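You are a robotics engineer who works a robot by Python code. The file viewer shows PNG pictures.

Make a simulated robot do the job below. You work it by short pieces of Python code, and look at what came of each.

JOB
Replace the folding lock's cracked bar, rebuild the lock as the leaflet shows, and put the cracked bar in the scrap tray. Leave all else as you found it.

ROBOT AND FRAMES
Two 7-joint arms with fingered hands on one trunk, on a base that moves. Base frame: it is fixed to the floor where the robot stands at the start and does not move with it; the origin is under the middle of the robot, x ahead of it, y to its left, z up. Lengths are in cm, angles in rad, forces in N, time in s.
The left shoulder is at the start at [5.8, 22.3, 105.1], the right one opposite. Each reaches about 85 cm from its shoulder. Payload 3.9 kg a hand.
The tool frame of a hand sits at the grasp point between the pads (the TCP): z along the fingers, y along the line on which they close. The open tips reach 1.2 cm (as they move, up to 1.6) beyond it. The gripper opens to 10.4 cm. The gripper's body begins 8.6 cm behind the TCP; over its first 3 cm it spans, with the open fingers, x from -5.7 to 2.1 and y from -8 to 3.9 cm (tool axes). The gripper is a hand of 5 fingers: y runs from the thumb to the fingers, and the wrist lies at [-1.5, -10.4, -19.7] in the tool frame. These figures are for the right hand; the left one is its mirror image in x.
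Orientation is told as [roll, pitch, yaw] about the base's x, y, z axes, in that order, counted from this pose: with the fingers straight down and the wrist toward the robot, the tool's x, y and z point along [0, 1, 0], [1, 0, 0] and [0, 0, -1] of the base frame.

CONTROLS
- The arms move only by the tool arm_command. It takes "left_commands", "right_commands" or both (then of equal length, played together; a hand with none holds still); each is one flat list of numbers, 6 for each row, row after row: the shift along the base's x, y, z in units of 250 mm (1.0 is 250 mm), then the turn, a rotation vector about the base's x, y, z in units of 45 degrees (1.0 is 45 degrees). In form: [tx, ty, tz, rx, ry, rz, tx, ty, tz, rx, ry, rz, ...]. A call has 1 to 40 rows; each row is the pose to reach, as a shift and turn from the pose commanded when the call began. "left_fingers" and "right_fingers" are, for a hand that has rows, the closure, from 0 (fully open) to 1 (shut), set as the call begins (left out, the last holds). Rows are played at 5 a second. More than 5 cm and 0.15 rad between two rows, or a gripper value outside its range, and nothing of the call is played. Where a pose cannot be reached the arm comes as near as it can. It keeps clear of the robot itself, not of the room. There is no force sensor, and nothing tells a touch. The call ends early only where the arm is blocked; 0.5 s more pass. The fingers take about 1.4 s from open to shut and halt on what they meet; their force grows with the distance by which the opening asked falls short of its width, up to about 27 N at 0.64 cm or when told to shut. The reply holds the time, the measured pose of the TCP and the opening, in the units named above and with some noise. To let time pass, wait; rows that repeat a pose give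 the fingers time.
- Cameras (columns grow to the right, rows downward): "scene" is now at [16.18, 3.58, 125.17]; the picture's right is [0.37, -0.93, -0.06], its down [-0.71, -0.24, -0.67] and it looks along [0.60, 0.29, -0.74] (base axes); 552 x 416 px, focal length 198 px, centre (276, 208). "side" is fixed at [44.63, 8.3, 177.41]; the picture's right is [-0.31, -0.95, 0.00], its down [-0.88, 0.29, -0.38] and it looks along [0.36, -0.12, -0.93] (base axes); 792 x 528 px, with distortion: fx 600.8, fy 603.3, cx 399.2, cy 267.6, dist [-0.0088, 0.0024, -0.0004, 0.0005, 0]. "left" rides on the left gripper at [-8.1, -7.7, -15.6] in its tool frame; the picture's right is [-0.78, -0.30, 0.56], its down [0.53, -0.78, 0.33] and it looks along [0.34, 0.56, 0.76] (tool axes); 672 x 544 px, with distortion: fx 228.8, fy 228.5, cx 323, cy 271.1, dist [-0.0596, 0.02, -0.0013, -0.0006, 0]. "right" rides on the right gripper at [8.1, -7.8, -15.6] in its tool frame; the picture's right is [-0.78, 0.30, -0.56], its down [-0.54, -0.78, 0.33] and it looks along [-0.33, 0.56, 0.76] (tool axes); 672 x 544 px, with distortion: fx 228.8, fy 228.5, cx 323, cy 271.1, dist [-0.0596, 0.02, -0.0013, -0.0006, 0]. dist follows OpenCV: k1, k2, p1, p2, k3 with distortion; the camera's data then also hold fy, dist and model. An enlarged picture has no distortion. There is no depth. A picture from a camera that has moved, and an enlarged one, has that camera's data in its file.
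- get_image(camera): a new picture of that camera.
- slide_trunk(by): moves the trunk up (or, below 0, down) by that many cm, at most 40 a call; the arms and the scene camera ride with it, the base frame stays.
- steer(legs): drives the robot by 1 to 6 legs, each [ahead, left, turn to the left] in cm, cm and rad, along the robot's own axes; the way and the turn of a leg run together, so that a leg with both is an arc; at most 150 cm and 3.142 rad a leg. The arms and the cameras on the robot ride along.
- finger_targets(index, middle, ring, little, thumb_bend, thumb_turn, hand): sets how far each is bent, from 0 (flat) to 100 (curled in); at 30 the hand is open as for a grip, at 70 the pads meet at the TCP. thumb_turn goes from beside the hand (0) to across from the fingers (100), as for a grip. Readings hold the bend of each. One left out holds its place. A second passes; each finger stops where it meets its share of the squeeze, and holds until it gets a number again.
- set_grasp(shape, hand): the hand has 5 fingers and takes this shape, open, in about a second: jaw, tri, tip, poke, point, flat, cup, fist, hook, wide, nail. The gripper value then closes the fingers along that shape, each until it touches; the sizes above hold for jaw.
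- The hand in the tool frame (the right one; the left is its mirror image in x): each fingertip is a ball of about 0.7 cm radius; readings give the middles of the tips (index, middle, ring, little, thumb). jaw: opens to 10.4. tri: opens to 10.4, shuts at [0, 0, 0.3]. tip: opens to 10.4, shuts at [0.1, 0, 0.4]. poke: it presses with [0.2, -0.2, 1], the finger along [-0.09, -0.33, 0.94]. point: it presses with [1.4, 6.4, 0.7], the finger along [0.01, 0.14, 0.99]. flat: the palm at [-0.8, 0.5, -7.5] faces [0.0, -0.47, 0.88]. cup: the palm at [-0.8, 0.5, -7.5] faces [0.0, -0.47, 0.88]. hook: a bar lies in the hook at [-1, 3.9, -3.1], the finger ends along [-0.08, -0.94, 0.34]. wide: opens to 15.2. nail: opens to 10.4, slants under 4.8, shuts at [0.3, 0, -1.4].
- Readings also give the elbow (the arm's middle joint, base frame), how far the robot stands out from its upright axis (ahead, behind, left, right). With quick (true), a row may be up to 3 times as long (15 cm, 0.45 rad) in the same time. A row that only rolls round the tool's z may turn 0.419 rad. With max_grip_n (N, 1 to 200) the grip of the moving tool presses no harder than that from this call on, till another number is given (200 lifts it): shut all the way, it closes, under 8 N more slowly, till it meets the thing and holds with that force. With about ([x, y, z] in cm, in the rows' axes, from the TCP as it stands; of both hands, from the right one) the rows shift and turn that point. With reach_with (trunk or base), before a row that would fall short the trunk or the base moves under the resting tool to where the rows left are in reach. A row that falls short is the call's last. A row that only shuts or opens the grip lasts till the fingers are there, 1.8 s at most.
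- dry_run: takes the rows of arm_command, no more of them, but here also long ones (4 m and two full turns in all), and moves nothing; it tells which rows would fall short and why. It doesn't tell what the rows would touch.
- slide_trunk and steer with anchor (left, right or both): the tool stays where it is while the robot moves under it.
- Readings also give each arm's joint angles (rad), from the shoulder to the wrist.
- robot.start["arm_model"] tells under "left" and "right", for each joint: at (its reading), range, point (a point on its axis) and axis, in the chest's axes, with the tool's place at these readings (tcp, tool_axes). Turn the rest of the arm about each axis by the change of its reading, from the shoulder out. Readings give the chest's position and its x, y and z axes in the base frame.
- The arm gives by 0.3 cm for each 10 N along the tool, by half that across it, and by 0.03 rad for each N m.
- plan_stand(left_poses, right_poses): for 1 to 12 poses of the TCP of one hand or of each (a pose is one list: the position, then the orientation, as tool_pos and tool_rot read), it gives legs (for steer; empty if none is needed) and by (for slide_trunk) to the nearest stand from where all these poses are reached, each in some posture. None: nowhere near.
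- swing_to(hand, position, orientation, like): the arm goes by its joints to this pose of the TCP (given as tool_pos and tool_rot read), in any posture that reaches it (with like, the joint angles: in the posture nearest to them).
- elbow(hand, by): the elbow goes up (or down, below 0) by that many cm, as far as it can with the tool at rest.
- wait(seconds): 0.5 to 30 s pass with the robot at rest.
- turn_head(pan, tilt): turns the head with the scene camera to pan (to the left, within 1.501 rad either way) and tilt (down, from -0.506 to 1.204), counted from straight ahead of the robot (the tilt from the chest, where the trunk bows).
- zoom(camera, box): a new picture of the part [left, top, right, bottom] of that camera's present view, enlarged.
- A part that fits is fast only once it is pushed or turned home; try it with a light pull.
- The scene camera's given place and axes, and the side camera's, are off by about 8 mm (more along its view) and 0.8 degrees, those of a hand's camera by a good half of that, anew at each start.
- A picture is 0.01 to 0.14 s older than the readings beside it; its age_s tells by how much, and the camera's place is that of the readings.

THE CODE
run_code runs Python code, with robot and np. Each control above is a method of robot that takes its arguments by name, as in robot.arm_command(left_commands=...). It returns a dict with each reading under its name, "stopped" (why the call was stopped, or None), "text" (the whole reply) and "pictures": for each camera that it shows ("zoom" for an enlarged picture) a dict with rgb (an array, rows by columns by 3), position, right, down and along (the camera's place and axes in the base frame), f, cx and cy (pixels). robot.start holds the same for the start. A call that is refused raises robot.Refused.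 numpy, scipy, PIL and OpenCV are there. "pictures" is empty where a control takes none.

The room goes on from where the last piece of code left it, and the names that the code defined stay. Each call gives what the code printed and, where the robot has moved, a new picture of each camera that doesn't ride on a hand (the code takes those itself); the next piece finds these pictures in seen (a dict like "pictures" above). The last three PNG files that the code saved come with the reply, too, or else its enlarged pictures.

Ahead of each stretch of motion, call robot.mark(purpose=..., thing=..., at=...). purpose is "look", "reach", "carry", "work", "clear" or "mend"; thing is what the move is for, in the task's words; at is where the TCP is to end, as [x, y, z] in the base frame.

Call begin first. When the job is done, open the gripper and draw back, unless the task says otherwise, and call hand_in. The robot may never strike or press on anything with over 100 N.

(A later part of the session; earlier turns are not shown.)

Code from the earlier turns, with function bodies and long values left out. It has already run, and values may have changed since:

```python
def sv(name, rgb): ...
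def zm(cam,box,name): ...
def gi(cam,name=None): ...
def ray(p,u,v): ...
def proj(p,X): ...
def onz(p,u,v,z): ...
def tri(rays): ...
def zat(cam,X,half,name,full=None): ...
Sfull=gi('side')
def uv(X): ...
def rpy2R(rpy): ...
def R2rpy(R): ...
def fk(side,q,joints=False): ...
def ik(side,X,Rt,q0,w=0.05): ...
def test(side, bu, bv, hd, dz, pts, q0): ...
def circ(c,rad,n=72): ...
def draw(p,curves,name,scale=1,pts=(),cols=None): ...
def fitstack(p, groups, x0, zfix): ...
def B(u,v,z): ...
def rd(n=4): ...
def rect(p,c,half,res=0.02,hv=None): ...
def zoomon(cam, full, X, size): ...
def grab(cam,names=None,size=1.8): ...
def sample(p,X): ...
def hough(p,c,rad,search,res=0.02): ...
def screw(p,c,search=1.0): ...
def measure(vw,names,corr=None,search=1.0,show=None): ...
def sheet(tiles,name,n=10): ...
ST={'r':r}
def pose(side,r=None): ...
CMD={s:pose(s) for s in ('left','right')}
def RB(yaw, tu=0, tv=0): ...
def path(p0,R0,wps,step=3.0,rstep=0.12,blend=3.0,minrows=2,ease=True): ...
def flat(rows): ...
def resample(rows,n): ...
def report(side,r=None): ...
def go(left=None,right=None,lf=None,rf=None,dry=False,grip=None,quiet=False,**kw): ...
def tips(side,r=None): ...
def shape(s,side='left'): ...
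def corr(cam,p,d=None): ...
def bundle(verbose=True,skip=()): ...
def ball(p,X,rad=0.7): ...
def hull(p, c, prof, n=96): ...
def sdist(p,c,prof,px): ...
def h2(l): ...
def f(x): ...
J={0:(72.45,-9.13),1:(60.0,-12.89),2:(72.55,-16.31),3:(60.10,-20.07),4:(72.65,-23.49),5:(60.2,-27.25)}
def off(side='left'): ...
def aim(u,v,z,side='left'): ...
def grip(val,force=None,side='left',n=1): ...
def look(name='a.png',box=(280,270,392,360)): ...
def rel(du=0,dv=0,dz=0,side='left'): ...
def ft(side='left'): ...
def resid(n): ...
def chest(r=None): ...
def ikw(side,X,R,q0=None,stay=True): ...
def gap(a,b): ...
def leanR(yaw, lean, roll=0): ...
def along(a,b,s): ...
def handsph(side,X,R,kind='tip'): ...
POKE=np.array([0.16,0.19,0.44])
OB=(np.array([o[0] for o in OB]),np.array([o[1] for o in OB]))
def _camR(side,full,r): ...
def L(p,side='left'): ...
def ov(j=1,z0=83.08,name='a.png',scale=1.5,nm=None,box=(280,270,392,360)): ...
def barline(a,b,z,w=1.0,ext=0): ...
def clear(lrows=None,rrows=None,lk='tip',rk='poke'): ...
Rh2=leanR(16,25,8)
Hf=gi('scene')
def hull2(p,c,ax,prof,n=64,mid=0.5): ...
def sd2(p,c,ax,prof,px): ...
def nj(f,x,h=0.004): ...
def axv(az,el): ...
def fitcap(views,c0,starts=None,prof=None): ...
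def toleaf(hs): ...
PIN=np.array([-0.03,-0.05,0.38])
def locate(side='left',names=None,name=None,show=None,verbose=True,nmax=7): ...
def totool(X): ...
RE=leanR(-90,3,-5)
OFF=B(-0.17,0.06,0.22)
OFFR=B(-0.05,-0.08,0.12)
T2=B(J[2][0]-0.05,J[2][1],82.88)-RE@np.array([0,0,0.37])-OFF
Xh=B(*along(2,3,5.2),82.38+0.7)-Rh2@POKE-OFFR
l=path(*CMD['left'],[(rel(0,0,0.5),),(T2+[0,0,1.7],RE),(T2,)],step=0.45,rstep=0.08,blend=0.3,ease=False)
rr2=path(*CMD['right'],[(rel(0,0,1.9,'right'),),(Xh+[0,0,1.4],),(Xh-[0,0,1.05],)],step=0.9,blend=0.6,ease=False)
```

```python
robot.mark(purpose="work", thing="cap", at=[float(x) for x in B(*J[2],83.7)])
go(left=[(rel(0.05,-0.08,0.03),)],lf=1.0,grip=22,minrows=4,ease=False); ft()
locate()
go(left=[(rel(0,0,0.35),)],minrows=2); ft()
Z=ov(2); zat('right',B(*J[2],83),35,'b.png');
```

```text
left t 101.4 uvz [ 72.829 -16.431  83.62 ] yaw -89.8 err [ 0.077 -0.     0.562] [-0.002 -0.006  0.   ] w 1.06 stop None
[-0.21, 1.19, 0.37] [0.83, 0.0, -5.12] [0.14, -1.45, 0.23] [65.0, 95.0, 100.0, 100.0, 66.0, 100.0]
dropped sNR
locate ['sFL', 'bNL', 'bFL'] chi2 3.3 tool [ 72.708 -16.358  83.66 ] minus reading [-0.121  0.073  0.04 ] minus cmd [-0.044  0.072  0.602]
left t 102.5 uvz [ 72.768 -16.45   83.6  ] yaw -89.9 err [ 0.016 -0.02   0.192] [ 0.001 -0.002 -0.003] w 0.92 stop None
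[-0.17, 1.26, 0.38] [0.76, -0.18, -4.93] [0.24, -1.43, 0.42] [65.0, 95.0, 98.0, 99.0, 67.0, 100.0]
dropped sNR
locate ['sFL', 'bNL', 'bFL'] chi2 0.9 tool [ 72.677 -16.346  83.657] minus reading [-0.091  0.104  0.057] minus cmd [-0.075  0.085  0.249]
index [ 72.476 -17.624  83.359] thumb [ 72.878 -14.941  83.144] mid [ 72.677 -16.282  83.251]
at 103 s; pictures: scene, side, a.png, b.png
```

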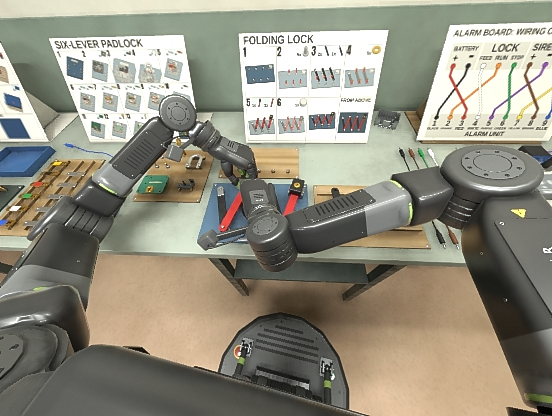

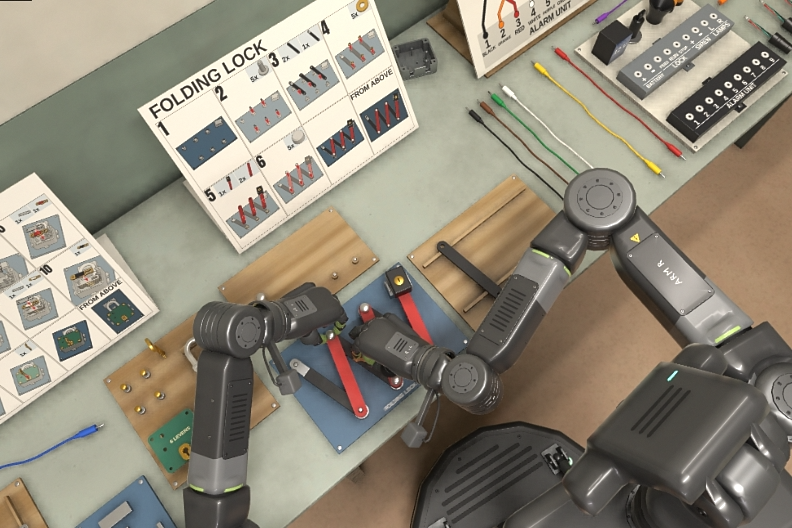

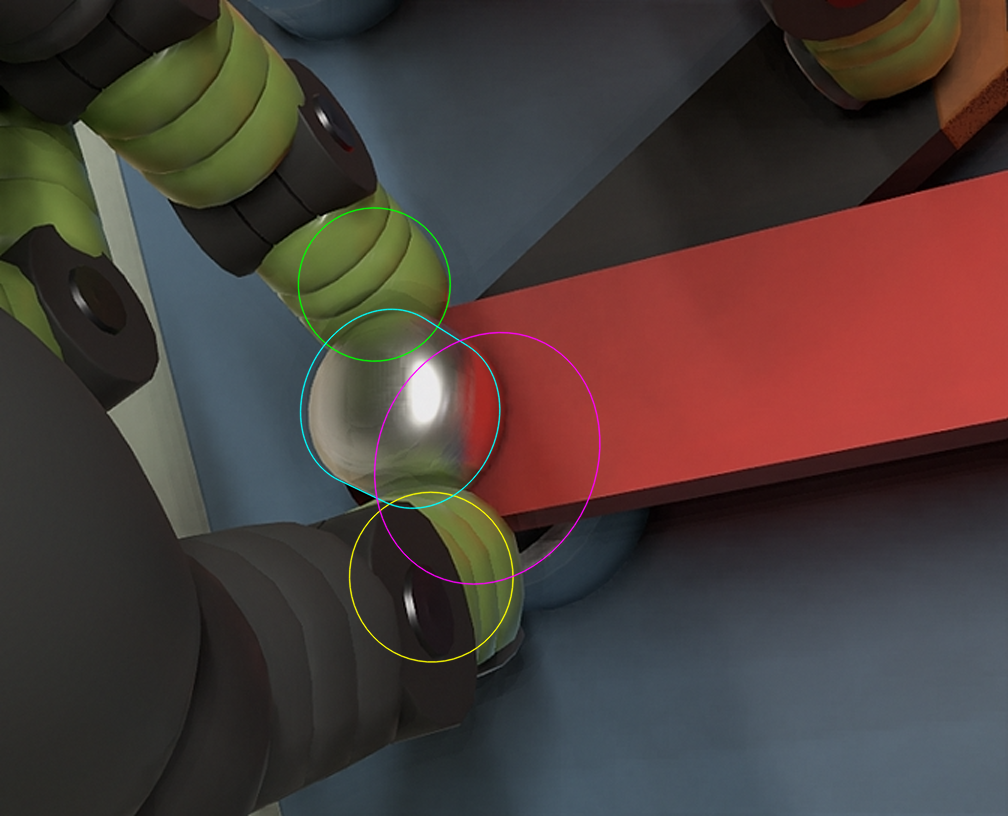

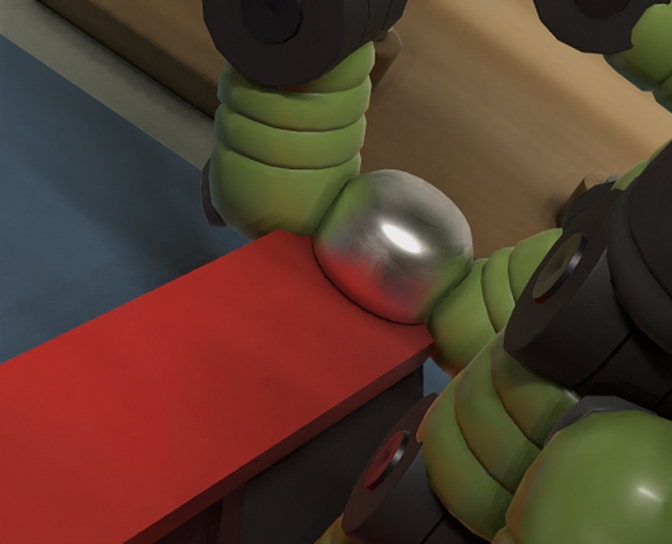

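```python
go(left=[(rel(0,0,0.4),)],minrows=2); ft()
Z=ov(2); zat('right',B(*J[2],83),35,'b.png');
```

```text
left t 103.4 uvz [ 72.673 -16.446  83.91 ] yaw -89.9 err [-0.079 -0.015  0.102] [ 0.    -0.    -0.003] w 0.84 stop None
[-0.11, 1.31, 0.44] [0.76, -0.18, -4.93] [0.21, -1.39, 0.24] [64.0, 95.0, 98.0, 99.0, 67.0, 100.0]
dropped sNR
locate ['sFL', 'bNL', 'bFL'] chi2 3.3 tool [ 72.668 -16.334  83.772] minus reading [-0.006  0.113 -0.138] minus cmd [-0.085  0.097 -0.036]
index [ 72.521 -17.665  83.413] thumb [ 72.854 -14.959  83.441] mid [ 72.688 -16.312  83.427]
at 103 s; pictures: scene, side, a.png, b.png
```

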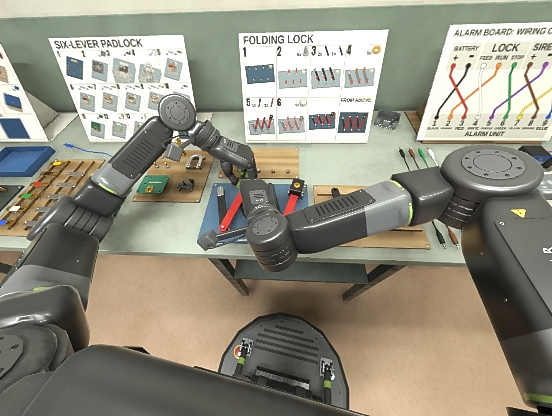

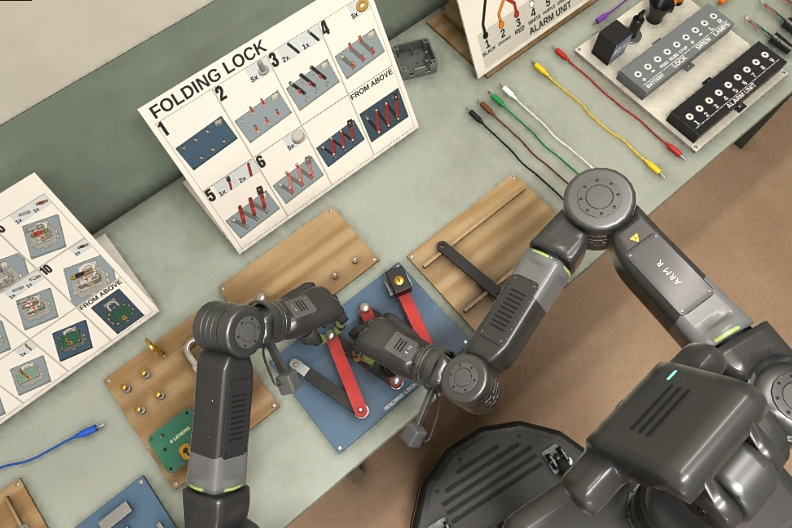

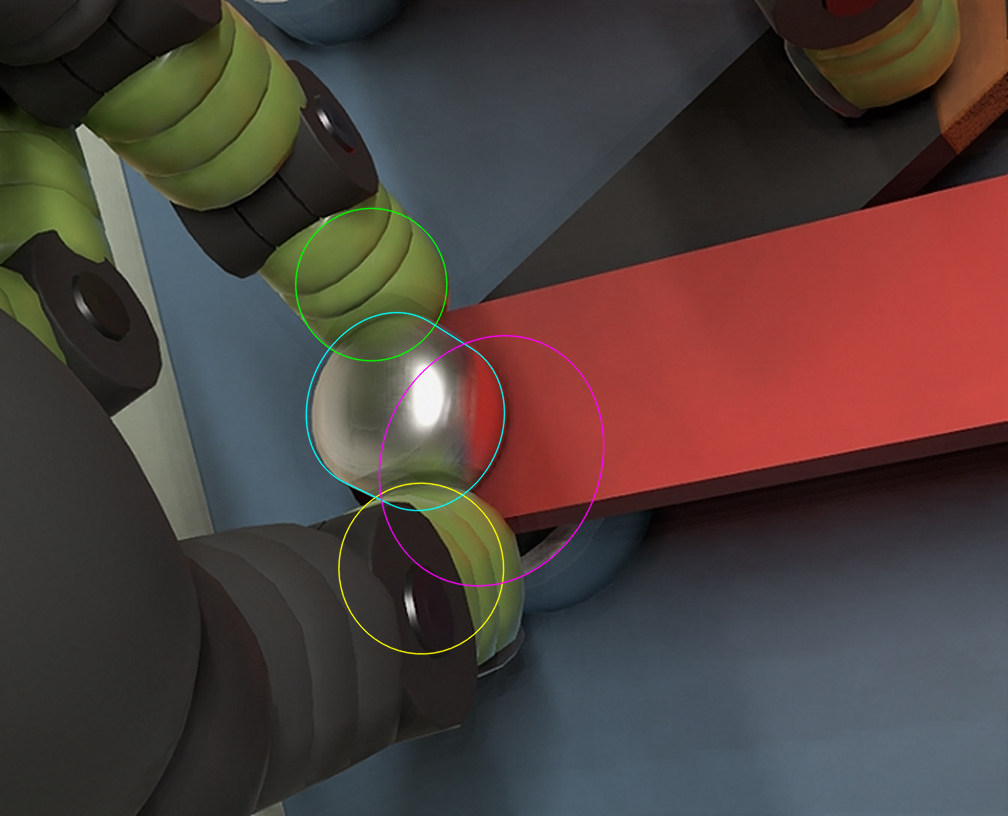

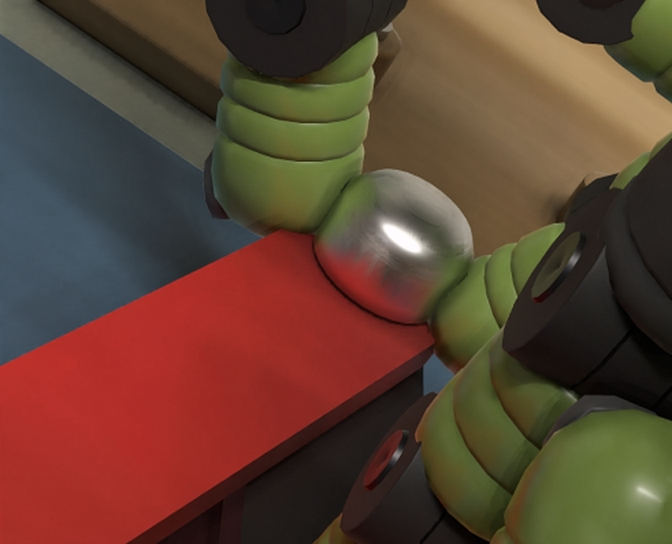

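```python
go(left=[(rel(0,0,0.3),)],minrows=2); ft()
Z=ov(2); zat('right',B(*J[2],83),35,'b.png');
```

```text
left t 104.2 uvz [ 72.608 -16.421  84.   ] yaw -89.9 err [-0.144  0.01  -0.108] [ 0.    -0.    -0.003] w 0.85 stop None
[-0.11, 1.31, 0.44] [0.76, -0.18, -4.93] [0.2, -1.47, 0.37] [64.0, 95.0, 98.0, 99.0, 67.0, 100.0]
dropped rNL
dropped sNR
locate ['sFL', 'bNL', 'bFL'] chi2 2.9 tool [ 72.611 -16.328  83.929] minus reading [ 0.003  0.093 -0.071] minus cmd [-0.141  0.102 -0.179]
index [ 72.465 -17.659  83.569] thumb [ 72.775 -14.88   83.468] mid [ 72.62  -16.27   83.518]
at 104 s; pictures: scene, side, a.png, b.png
```

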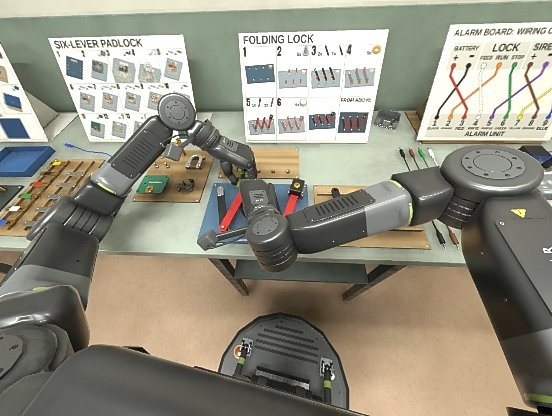

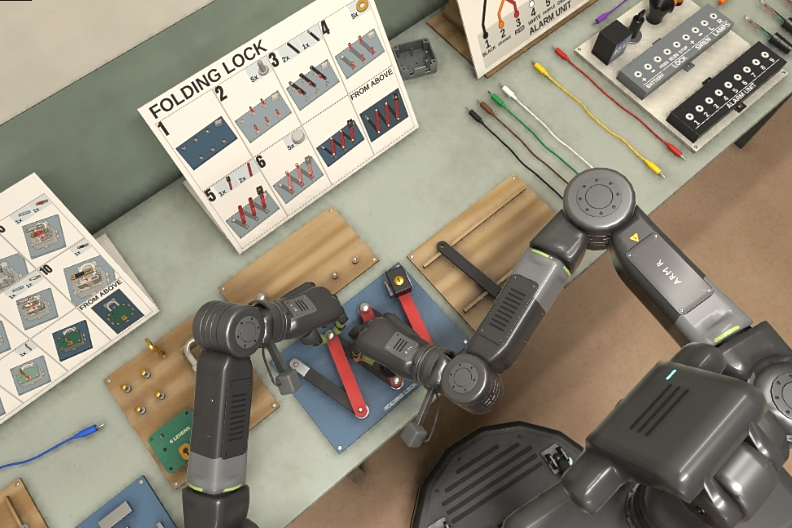

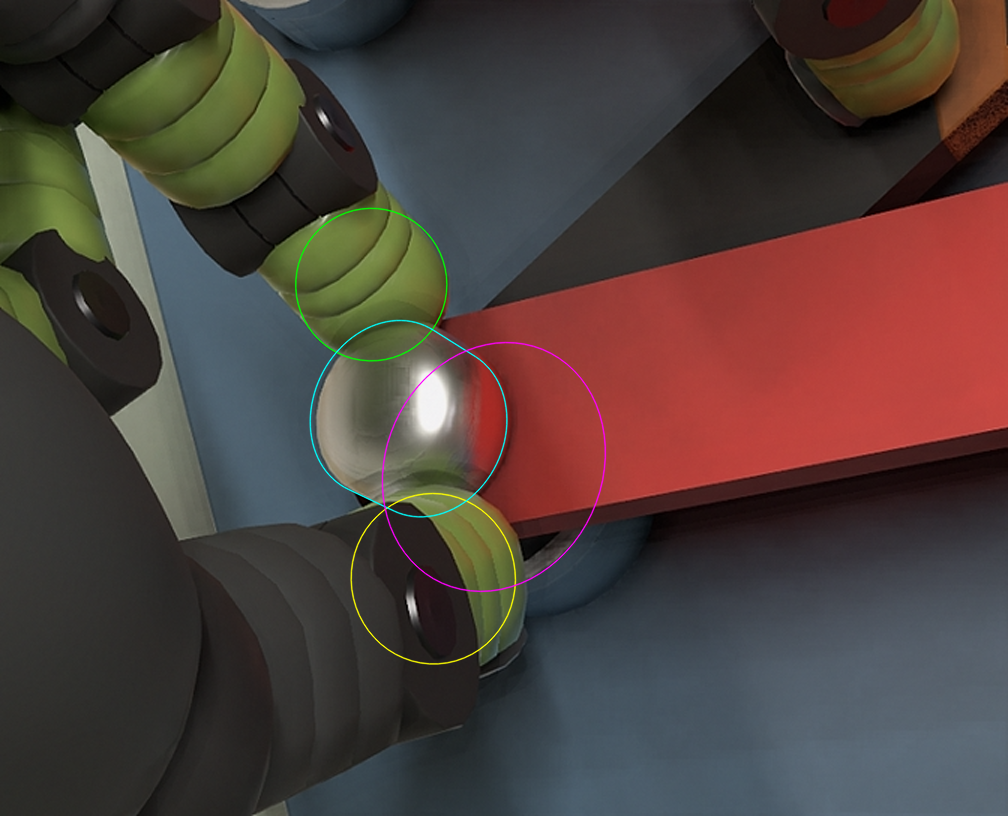

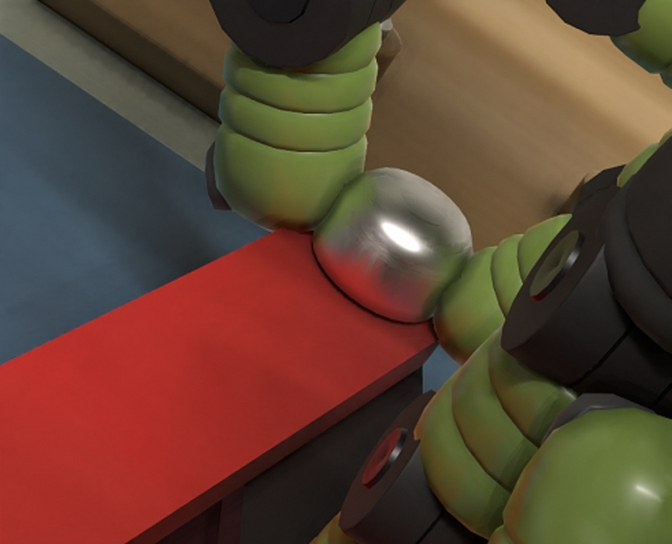

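```python
go(left=np.array([[0,0,0.55,0,0,0.]]),right=np.array([[0,0,-0.2,0,0,0.]])); ft()
Z=ov(2); zat('right',B(*J[2],83),35,'b.png');
```

```text
left t 104.8 uvz [ 72.659 -16.483  85.01 ] yaw -89.9 err [-0.093 -0.053  0.352] [-0.002 -0.003 -0.003] w 0.62 stop None
right t 104.8 uvz [ 67.236 -17.969  83.03 ] yaw 12.0 err [-0.097  0.058  1.027] [ 0.012 -0.013 -0.004] w 0.0 stop None
[-0.17, 0.57, 0.35] [0.85, -0.3, -4.74] [0.05, -0.66, 0.16] [71.0, 94.0, 96.0, 97.0, 68.0, 100.0]
dropped bFL
dropped sNR
dropped rNL
locate ['sFL', 'bNL'] chi2 1.4 tool [ 72.605 -16.36   84.906] minus reading [-0.054  0.123 -0.104] minus cmd [-0.147  0.07   0.248]
index [ 72.407 -16.947  84.602] thumb [ 72.64  -15.71   84.708] mid [ 72.524 -16.328  84.655]
at 105 s; pictures: scene, side, a.png, b.png
```

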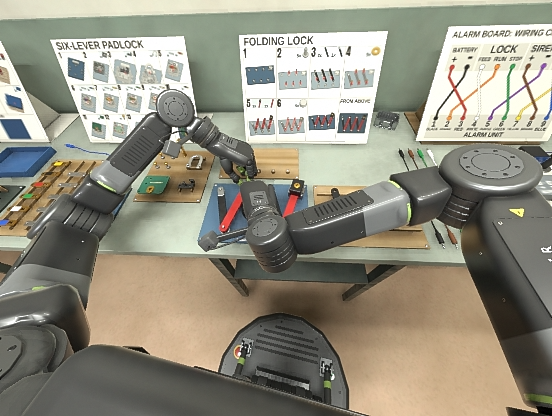

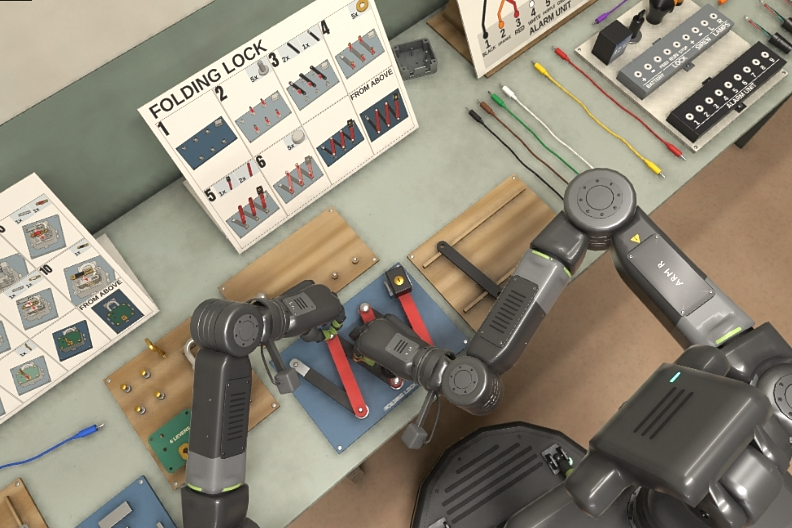

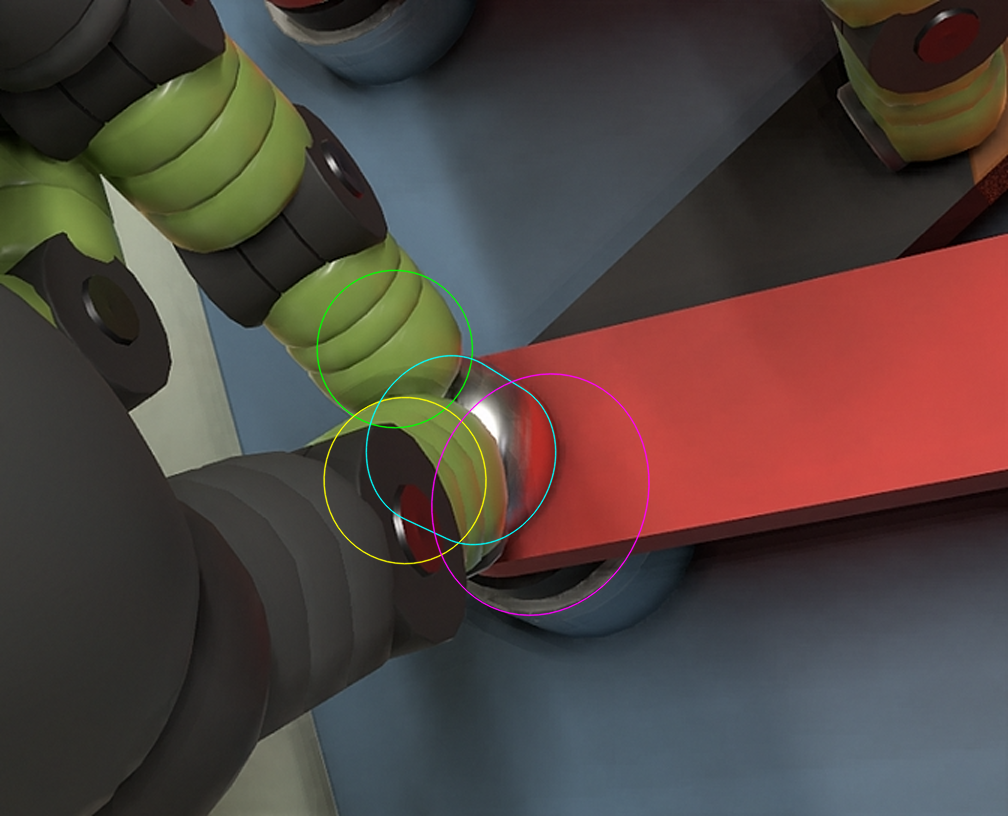

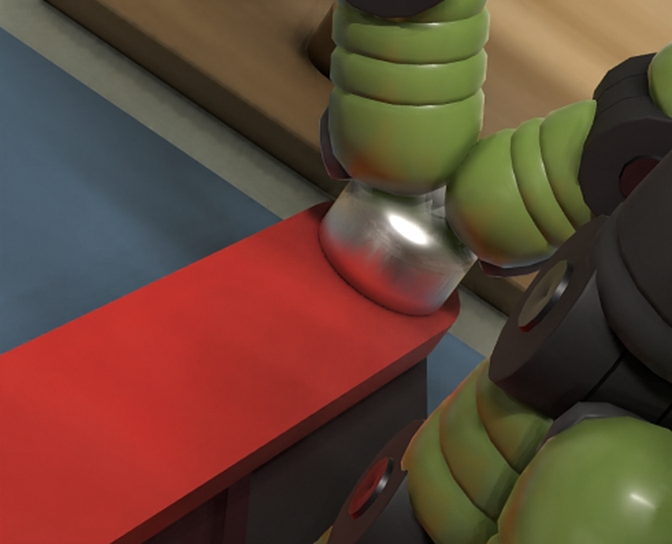

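```python
for ang in ((16,25,8),(30,23,14),(42,23,19)):
    Rh=leanR(*ang); Xq=B(*along(2,3,5.2),83.0)-Rh@POKE; hs=handsph('right',Xq,Rh,'poke')
    print(ang,[(y,ro,round(gap(hs,handsph('left',B(*along(1,2,0.1),82.85)-leanR(y,4,ro)@PIN,leanR(y,4,ro))),1)) for y,ro in ((-105,0),(-90,0),(-90,10),(-100,10),(-100,20))],'lock',round(gap(hs,OB),1))
```

```text
(16, 25, 8) [(-105, 0, 0.4), (-90, 0, 1.1), (-90, 10, 1.5), (-100, 10, 1.1), (-100, 20, 1.5)] lock 0.8
(30, 23, 14) [(-105, 0, 1.6), (-90, 0, 2.1), (-90, 10, 2.7), (-100, 10, 2.5), (-100, 20, 3.4)] lock 1.4
(42, 23, 19) [(-105, 0, 2.3), (-90, 0, 2.7), (-90, 10, 3.3), (-100, 10, 3.2), (-100, 20, 4.1)] lock 1.3
at 105 s; pictures: none, as the robot has not moved
```

```python
RE=leanR(-92,3,0); OFF=B(-0.1,0.08,0.17)
T2=B(*along(1,2,0.15),82.8)-RE@np.array([0,0,0.35])-OFF
Rh3=leanR(32,23,14); Xh=B(*along(2,3,5.2),83.08)-Rh3@POKE-OFFR
robot.mark(purpose="reach", thing="red bar", at=[float(x) for x in T2])
l=path(*CMD['left'],[(B(72,-13.5,87.2),),(B(66,-11,87.2),RE),(T2+B(0.3,0.5,3.2),),(T2,)],step=2.2,blend=1.8)
rr2=path(*CMD['right'],[(rel(0,0,0.7,'right'),),(Xh-[0,0,0.5],Rh3),(Xh-[0,0,0.9],)],step=0.3,rstep=0.06,blend=0.2,ease=False)
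rr2=resample(rr2,len(l)); print(clear(l,rr2))
go(left=l,right=rr2,lf=0.68); ft(); print('right tip',uv(tips('right')[0]))
Z=ov(1); zat('right',B(*J[2],83),35,'b.png'); zat('side',B(68,-16,83),50,'c.png',Sfull);
```

```text
[1.9, 1.9, 1.7, 0.5, 0.6, 2.0, 2.5, 2.4, 2.4, 2.1, 2.0]
left t 107.4 uvz [ 60.081 -13.058  83.13 ] yaw -92.1 err [-0.165 -0.067  0.15 ] [ 0.001  0.    -0.002] w 3.35 stop None
right t 107.4 uvz [ 67.422 -18.211  83.32 ] yaw 26.1 err [-0.031 -0.095  0.978] [ 0.008 -0.012 -0.002] w 0.0 stop None
[-0.2, 2.35, 0.41] [0.93, -0.31, -4.72] [0.04, -2.47, 0.27] [57.0, 93.0, 95.0, 96.0, 57.0, 100.0]
right tip [ 67.344 -17.894  83.105]
locate ['sNL', 'sFL', 'bNL', 'sNR', 'bFL'] chi2 2.3 tool [ 60.04  -12.93   83.131] minus reading [-0.041  0.129  0.001] minus cmd [-0.205  0.061  0.151]
index [ 59.75  -15.288  82.837] thumb [ 60.174 -10.48   82.739] mid [ 59.962 -12.884  82.788]
at 107 s; pictures: scene, side, a.png, b.png, c.png
```

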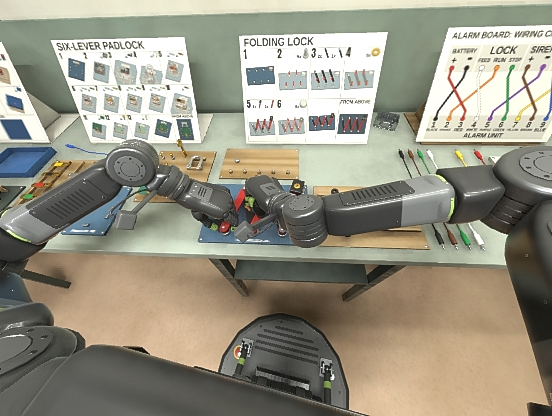

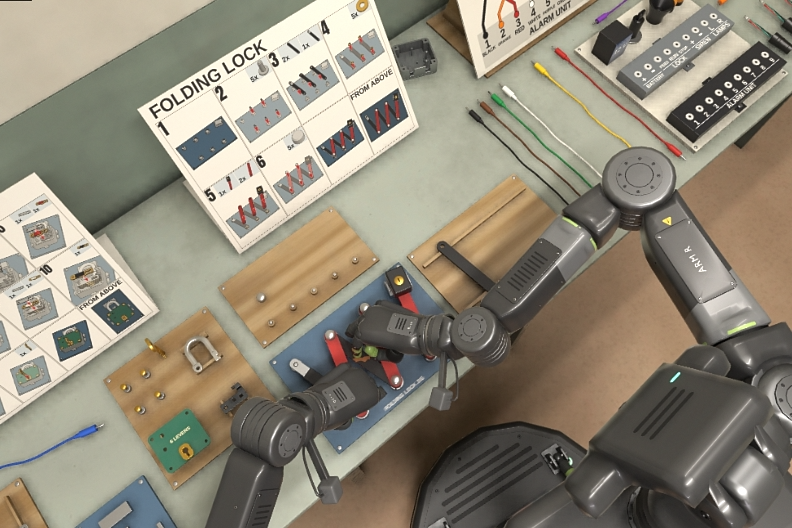

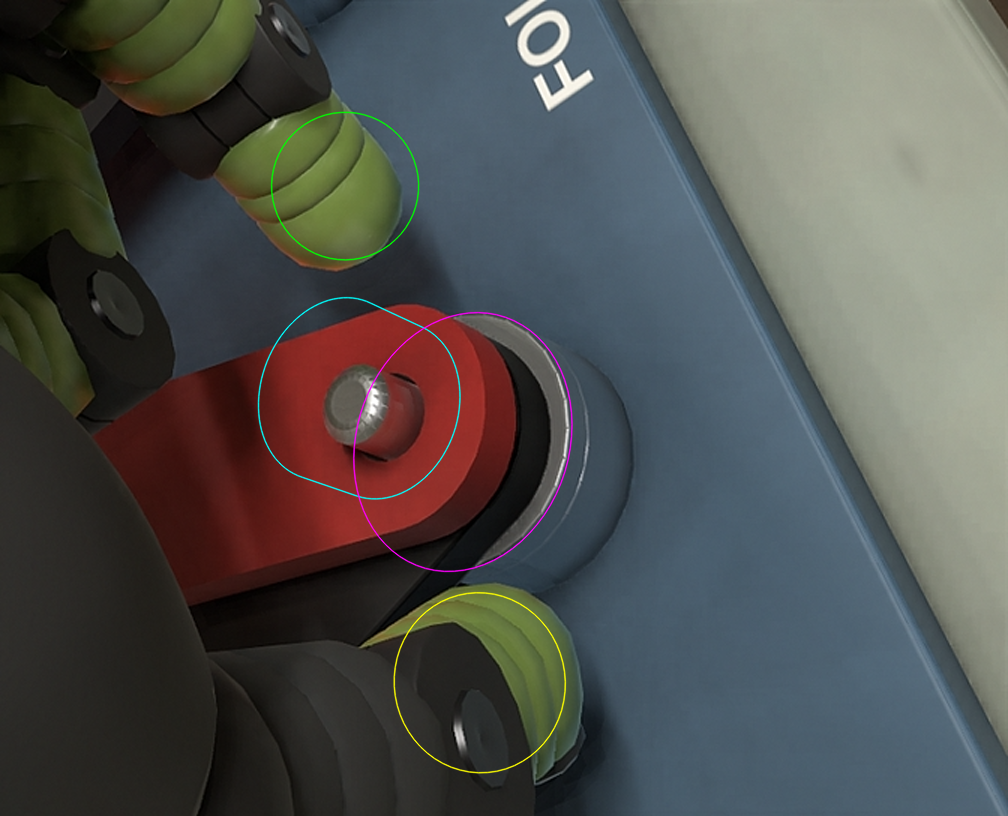

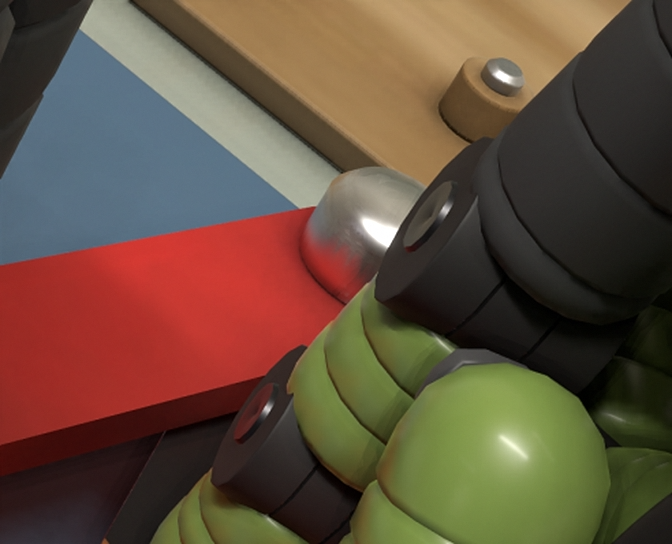

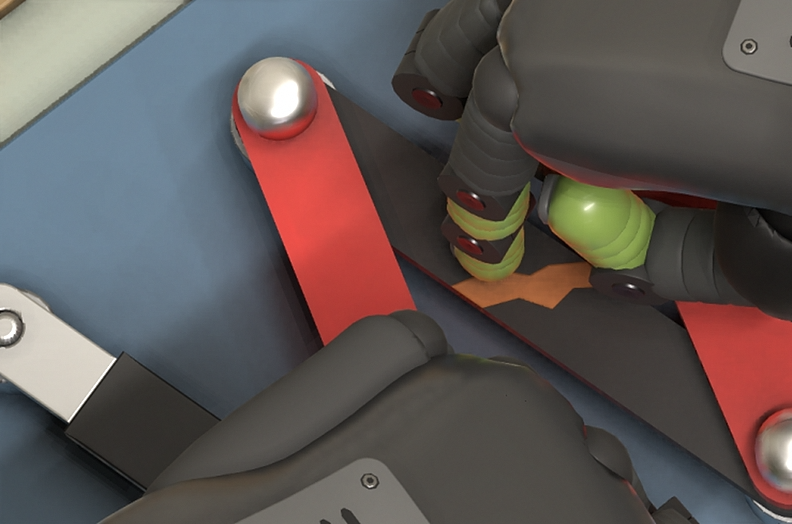

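```python
robot.mark(purpose="work", thing="red bar", at=[float(x) for x in T2+[0,0,1.2]])
go(left=[(rel(0.18,0,0),)],lf=1.0,grip=10,minrows=3,ease=False); ft()
P_before=CMD['left'][0].copy(); locate()
go(left=[(rel(0.03,0,0.9),)],step=0.3,ease=False); ft()
Z=ov(1); zat('right',B(*J[2],83),35,'b.png'); zat('scene',B(68,-16,83),30,'c.png',Hf);
```

```text
left t 110.1 uvz [ 60.108 -13.015  83.29 ] yaw -92.1 err [-0.317 -0.024  0.31 ] [ 0.001  0.    -0.002] w 1.23 stop None
[-0.19, 1.0, 0.42] [0.89, -0.14, -5.41] [-0.01, -1.62, 0.16] [67.0, 98.0, 100.0, 100.0, 63.0, 100.0]
locate ['sNL', 'sFL', 'bNL', 'sNR', 'rNL', 'bFL'] chi2 2.4 tool [ 60.082 -12.955  83.221] minus reading [-0.026  0.06  -0.069] minus cmd [-0.343  0.036  0.241]
left t 111.5 uvz [ 60.236 -13.129  84.19 ] yaw -92.3 err [-0.219 -0.138  0.31 ] [ 0.004  0.    -0.005] w 1.26 stop None
[-0.07, 0.82, 0.32] [0.8, -0.17, -5.82] [-0.06, -1.48, 0.15] [70.0, 100.0, 100.0, 100.0, 63.0, 100.0]
locate ['sNL', 'sFL', 'bNL', 'sNR', 'rNL', 'bFL'] chi2 4.0 tool [ 60.215 -12.942  84.113] minus reading [-0.021  0.187 -0.077] minus cmd [-0.24   0.049  0.234]
index [ 60.115 -13.774  83.834] thumb [ 60.211 -11.47   83.891] mid [ 60.163 -12.622  83.862]
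at 111 s; pictures: scene, side, a.png, b.png, c.png
```

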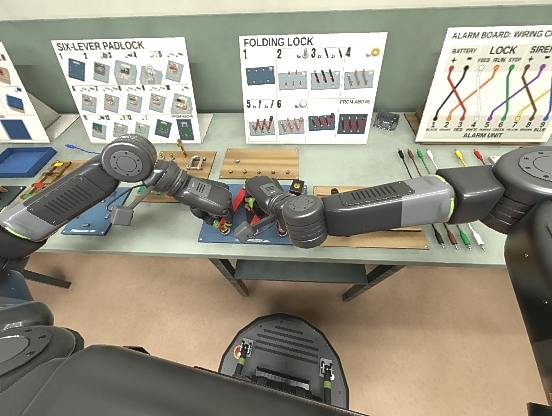

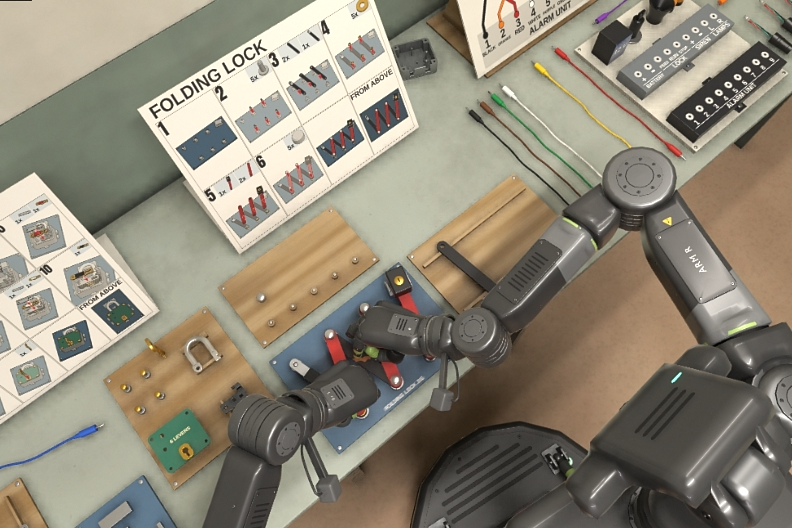

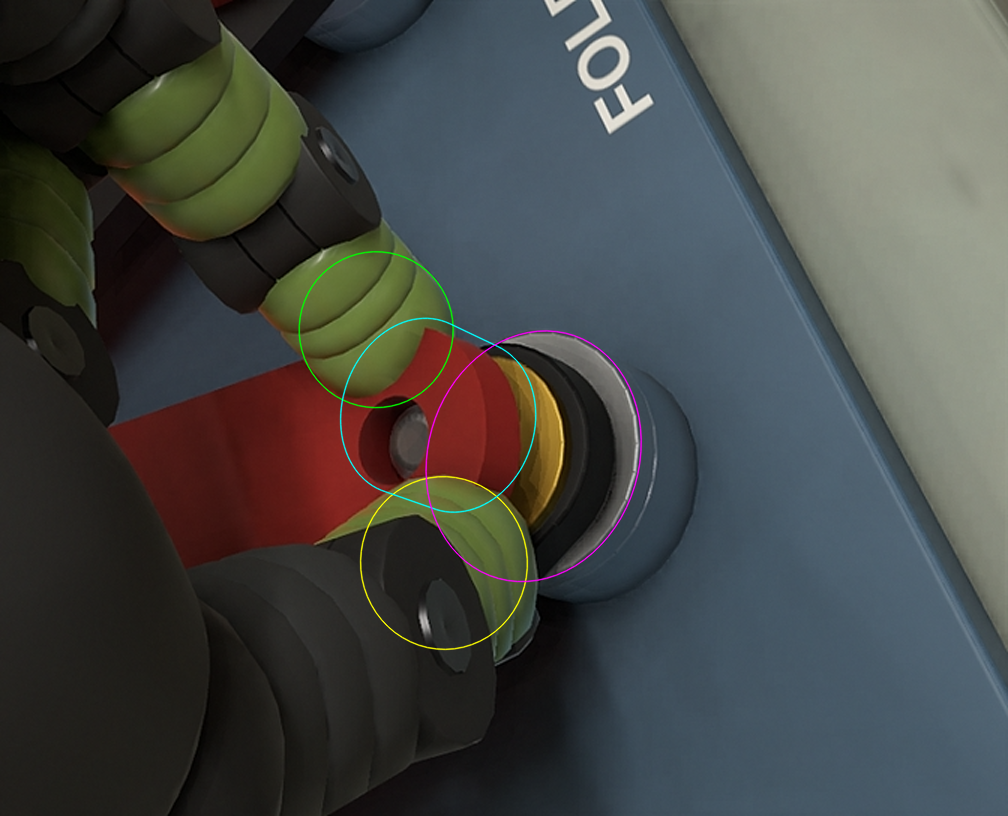

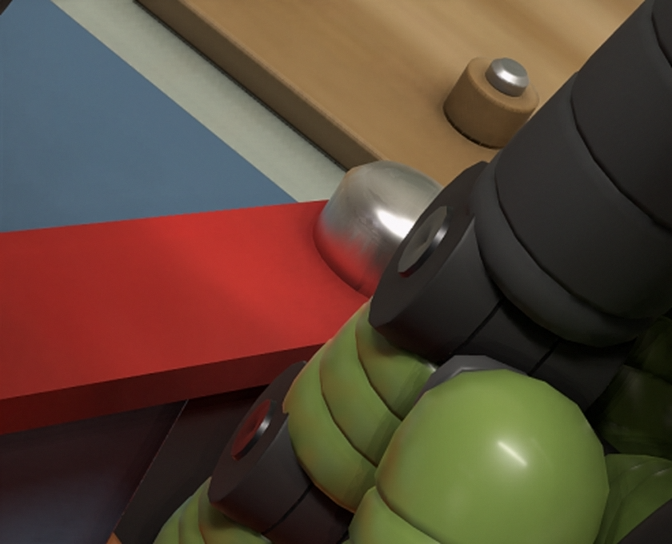

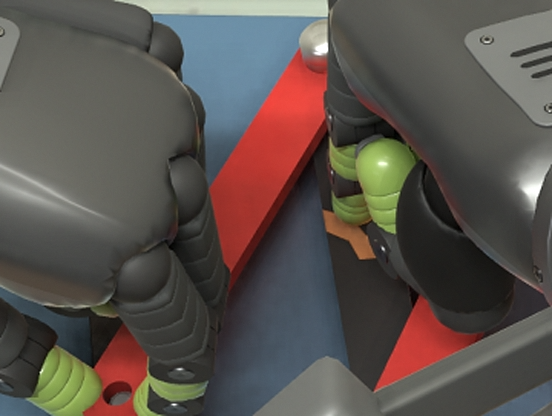

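```python
go(left=[(rel(0.1,-0.03,1.0),)],step=0.34,ease=False); ft(); report('right')
Z=ov(1); zat('right',B(*J[2],83),35,'b.png'); zat('side',B(*J[2],83),22,'c.png',Sfull);
```

```text
left t 112.5 uvz [ 60.392 -13.028  85.12 ] yaw -92.2 err [-0.163 -0.007  0.24 ] [ 0.001 -0.002 -0.004] w 1.05 stop None
[-0.07, 0.82, 0.32] [0.84, -0.22, -5.86] [-0.12, -1.54, 0.27] [70.0, 100.0, 100.0, 100.0, 65.0, 100.0]
right t 112.5 uvz [ 67.402 -18.29   83.22 ] yaw 26.2 err [-0.05  -0.173  0.878] [ 0.007 -0.013 -0.001] w 0.0 stop None
locate ['sNL', 'sFL', 'bNL', 'sNR', 'rNL', 'bFL'] chi2 2.6 tool [ 60.32  -12.913  85.083] minus reading [-0.073  0.115 -0.037] minus cmd [-0.235  0.108  0.204]
index [ 60.218 -13.744  84.805] thumb [ 60.26  -11.385  84.736] mid [ 60.239 -12.565  84.77 ]
at 113 s; pictures: scene, side, a.png, b.png, c.png
```

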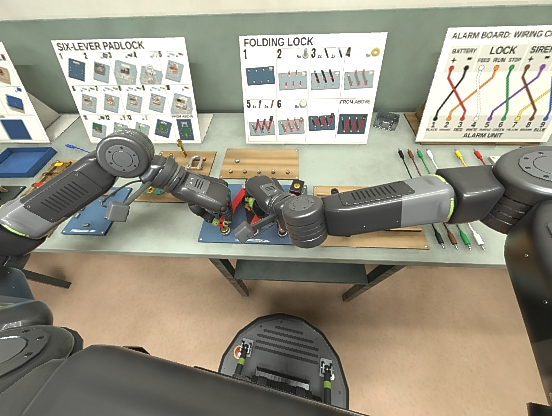

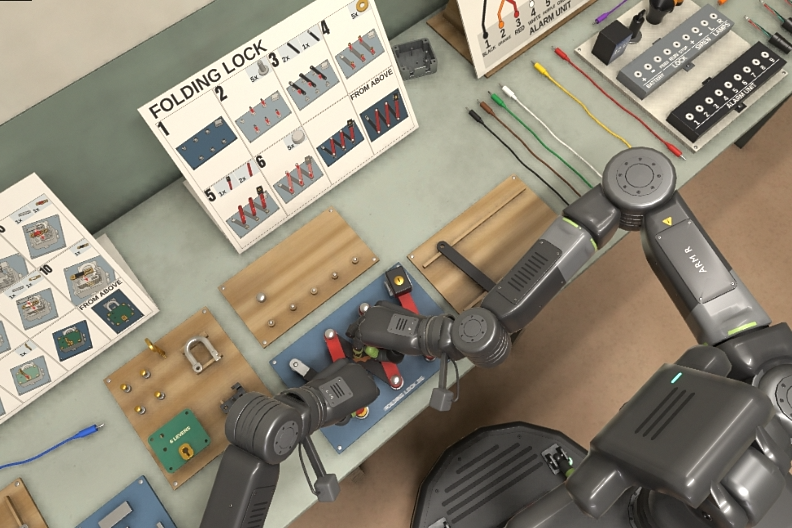

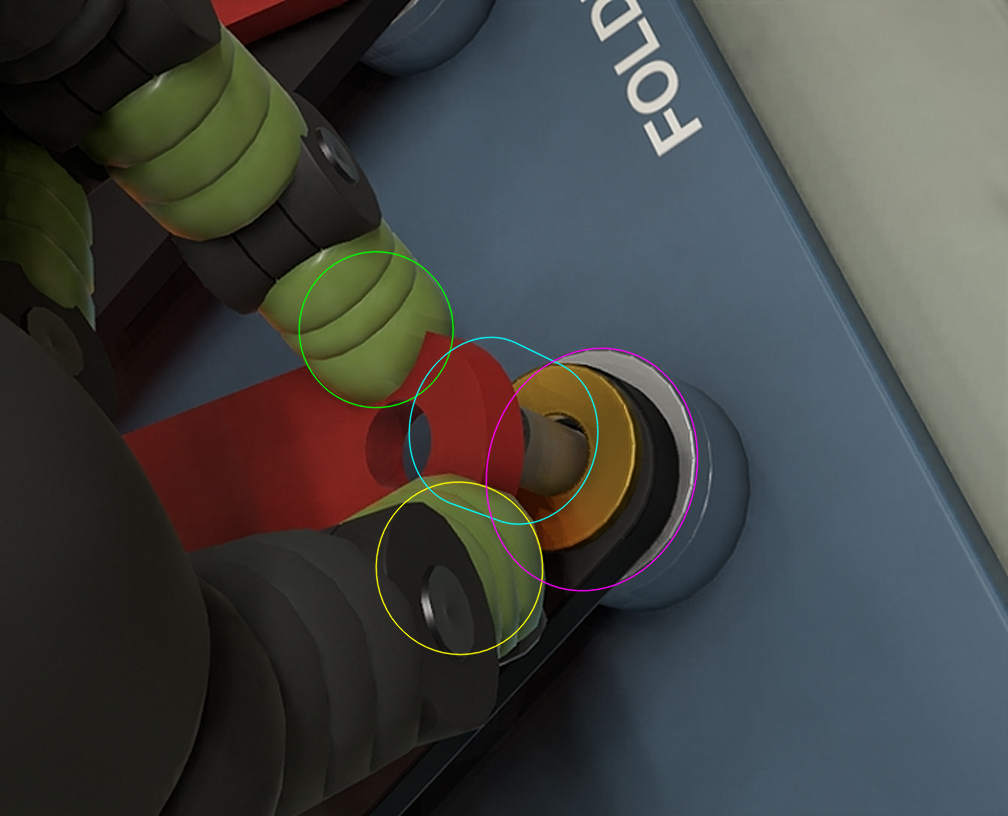

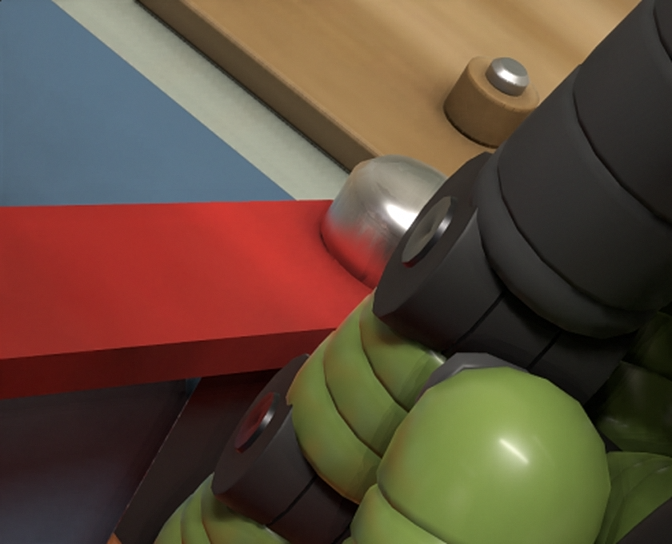

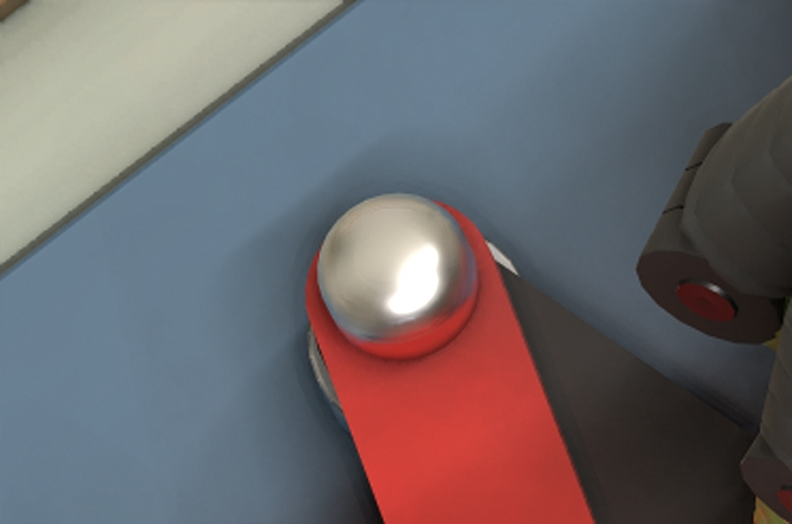

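```python
go(left=[(P_before+B(0.05,-0.03,0.9),),(P_before+[0,0,-0.02],)],step=0.4,ease=False,blend=0.2); ft()
Z=ov(1); zat('right',B(*J[2],83),35,'b.png');
```

```text
left t 114.0 uvz [ 60.29  -13.267  83.65 ] yaw -92.3 err [-0.135 -0.276  0.69 ] [-0.001 -0.003 -0.005] w 1.1 stop None
[-0.17, 0.24, 0.23] [0.84, -0.22, -5.86] [-0.11, -1.05, 0.08] [72.0, 100.0, 100.0, 100.0, 65.0, 100.0]
locate ['sNL', 'sFL', 'bNL', 'sNR', 'rNL', 'bFL'] chi2 2.2 tool [ 60.268 -13.069  83.578] minus reading [-0.022  0.198 -0.072] minus cmd [-0.158 -0.078  0.618]
index [ 60.089 -13.314  83.36 ] thumb [ 60.197 -12.021  83.442] mid [ 60.143 -12.668  83.401]
at 114 s; pictures: scene, side, a.png, b.png
```

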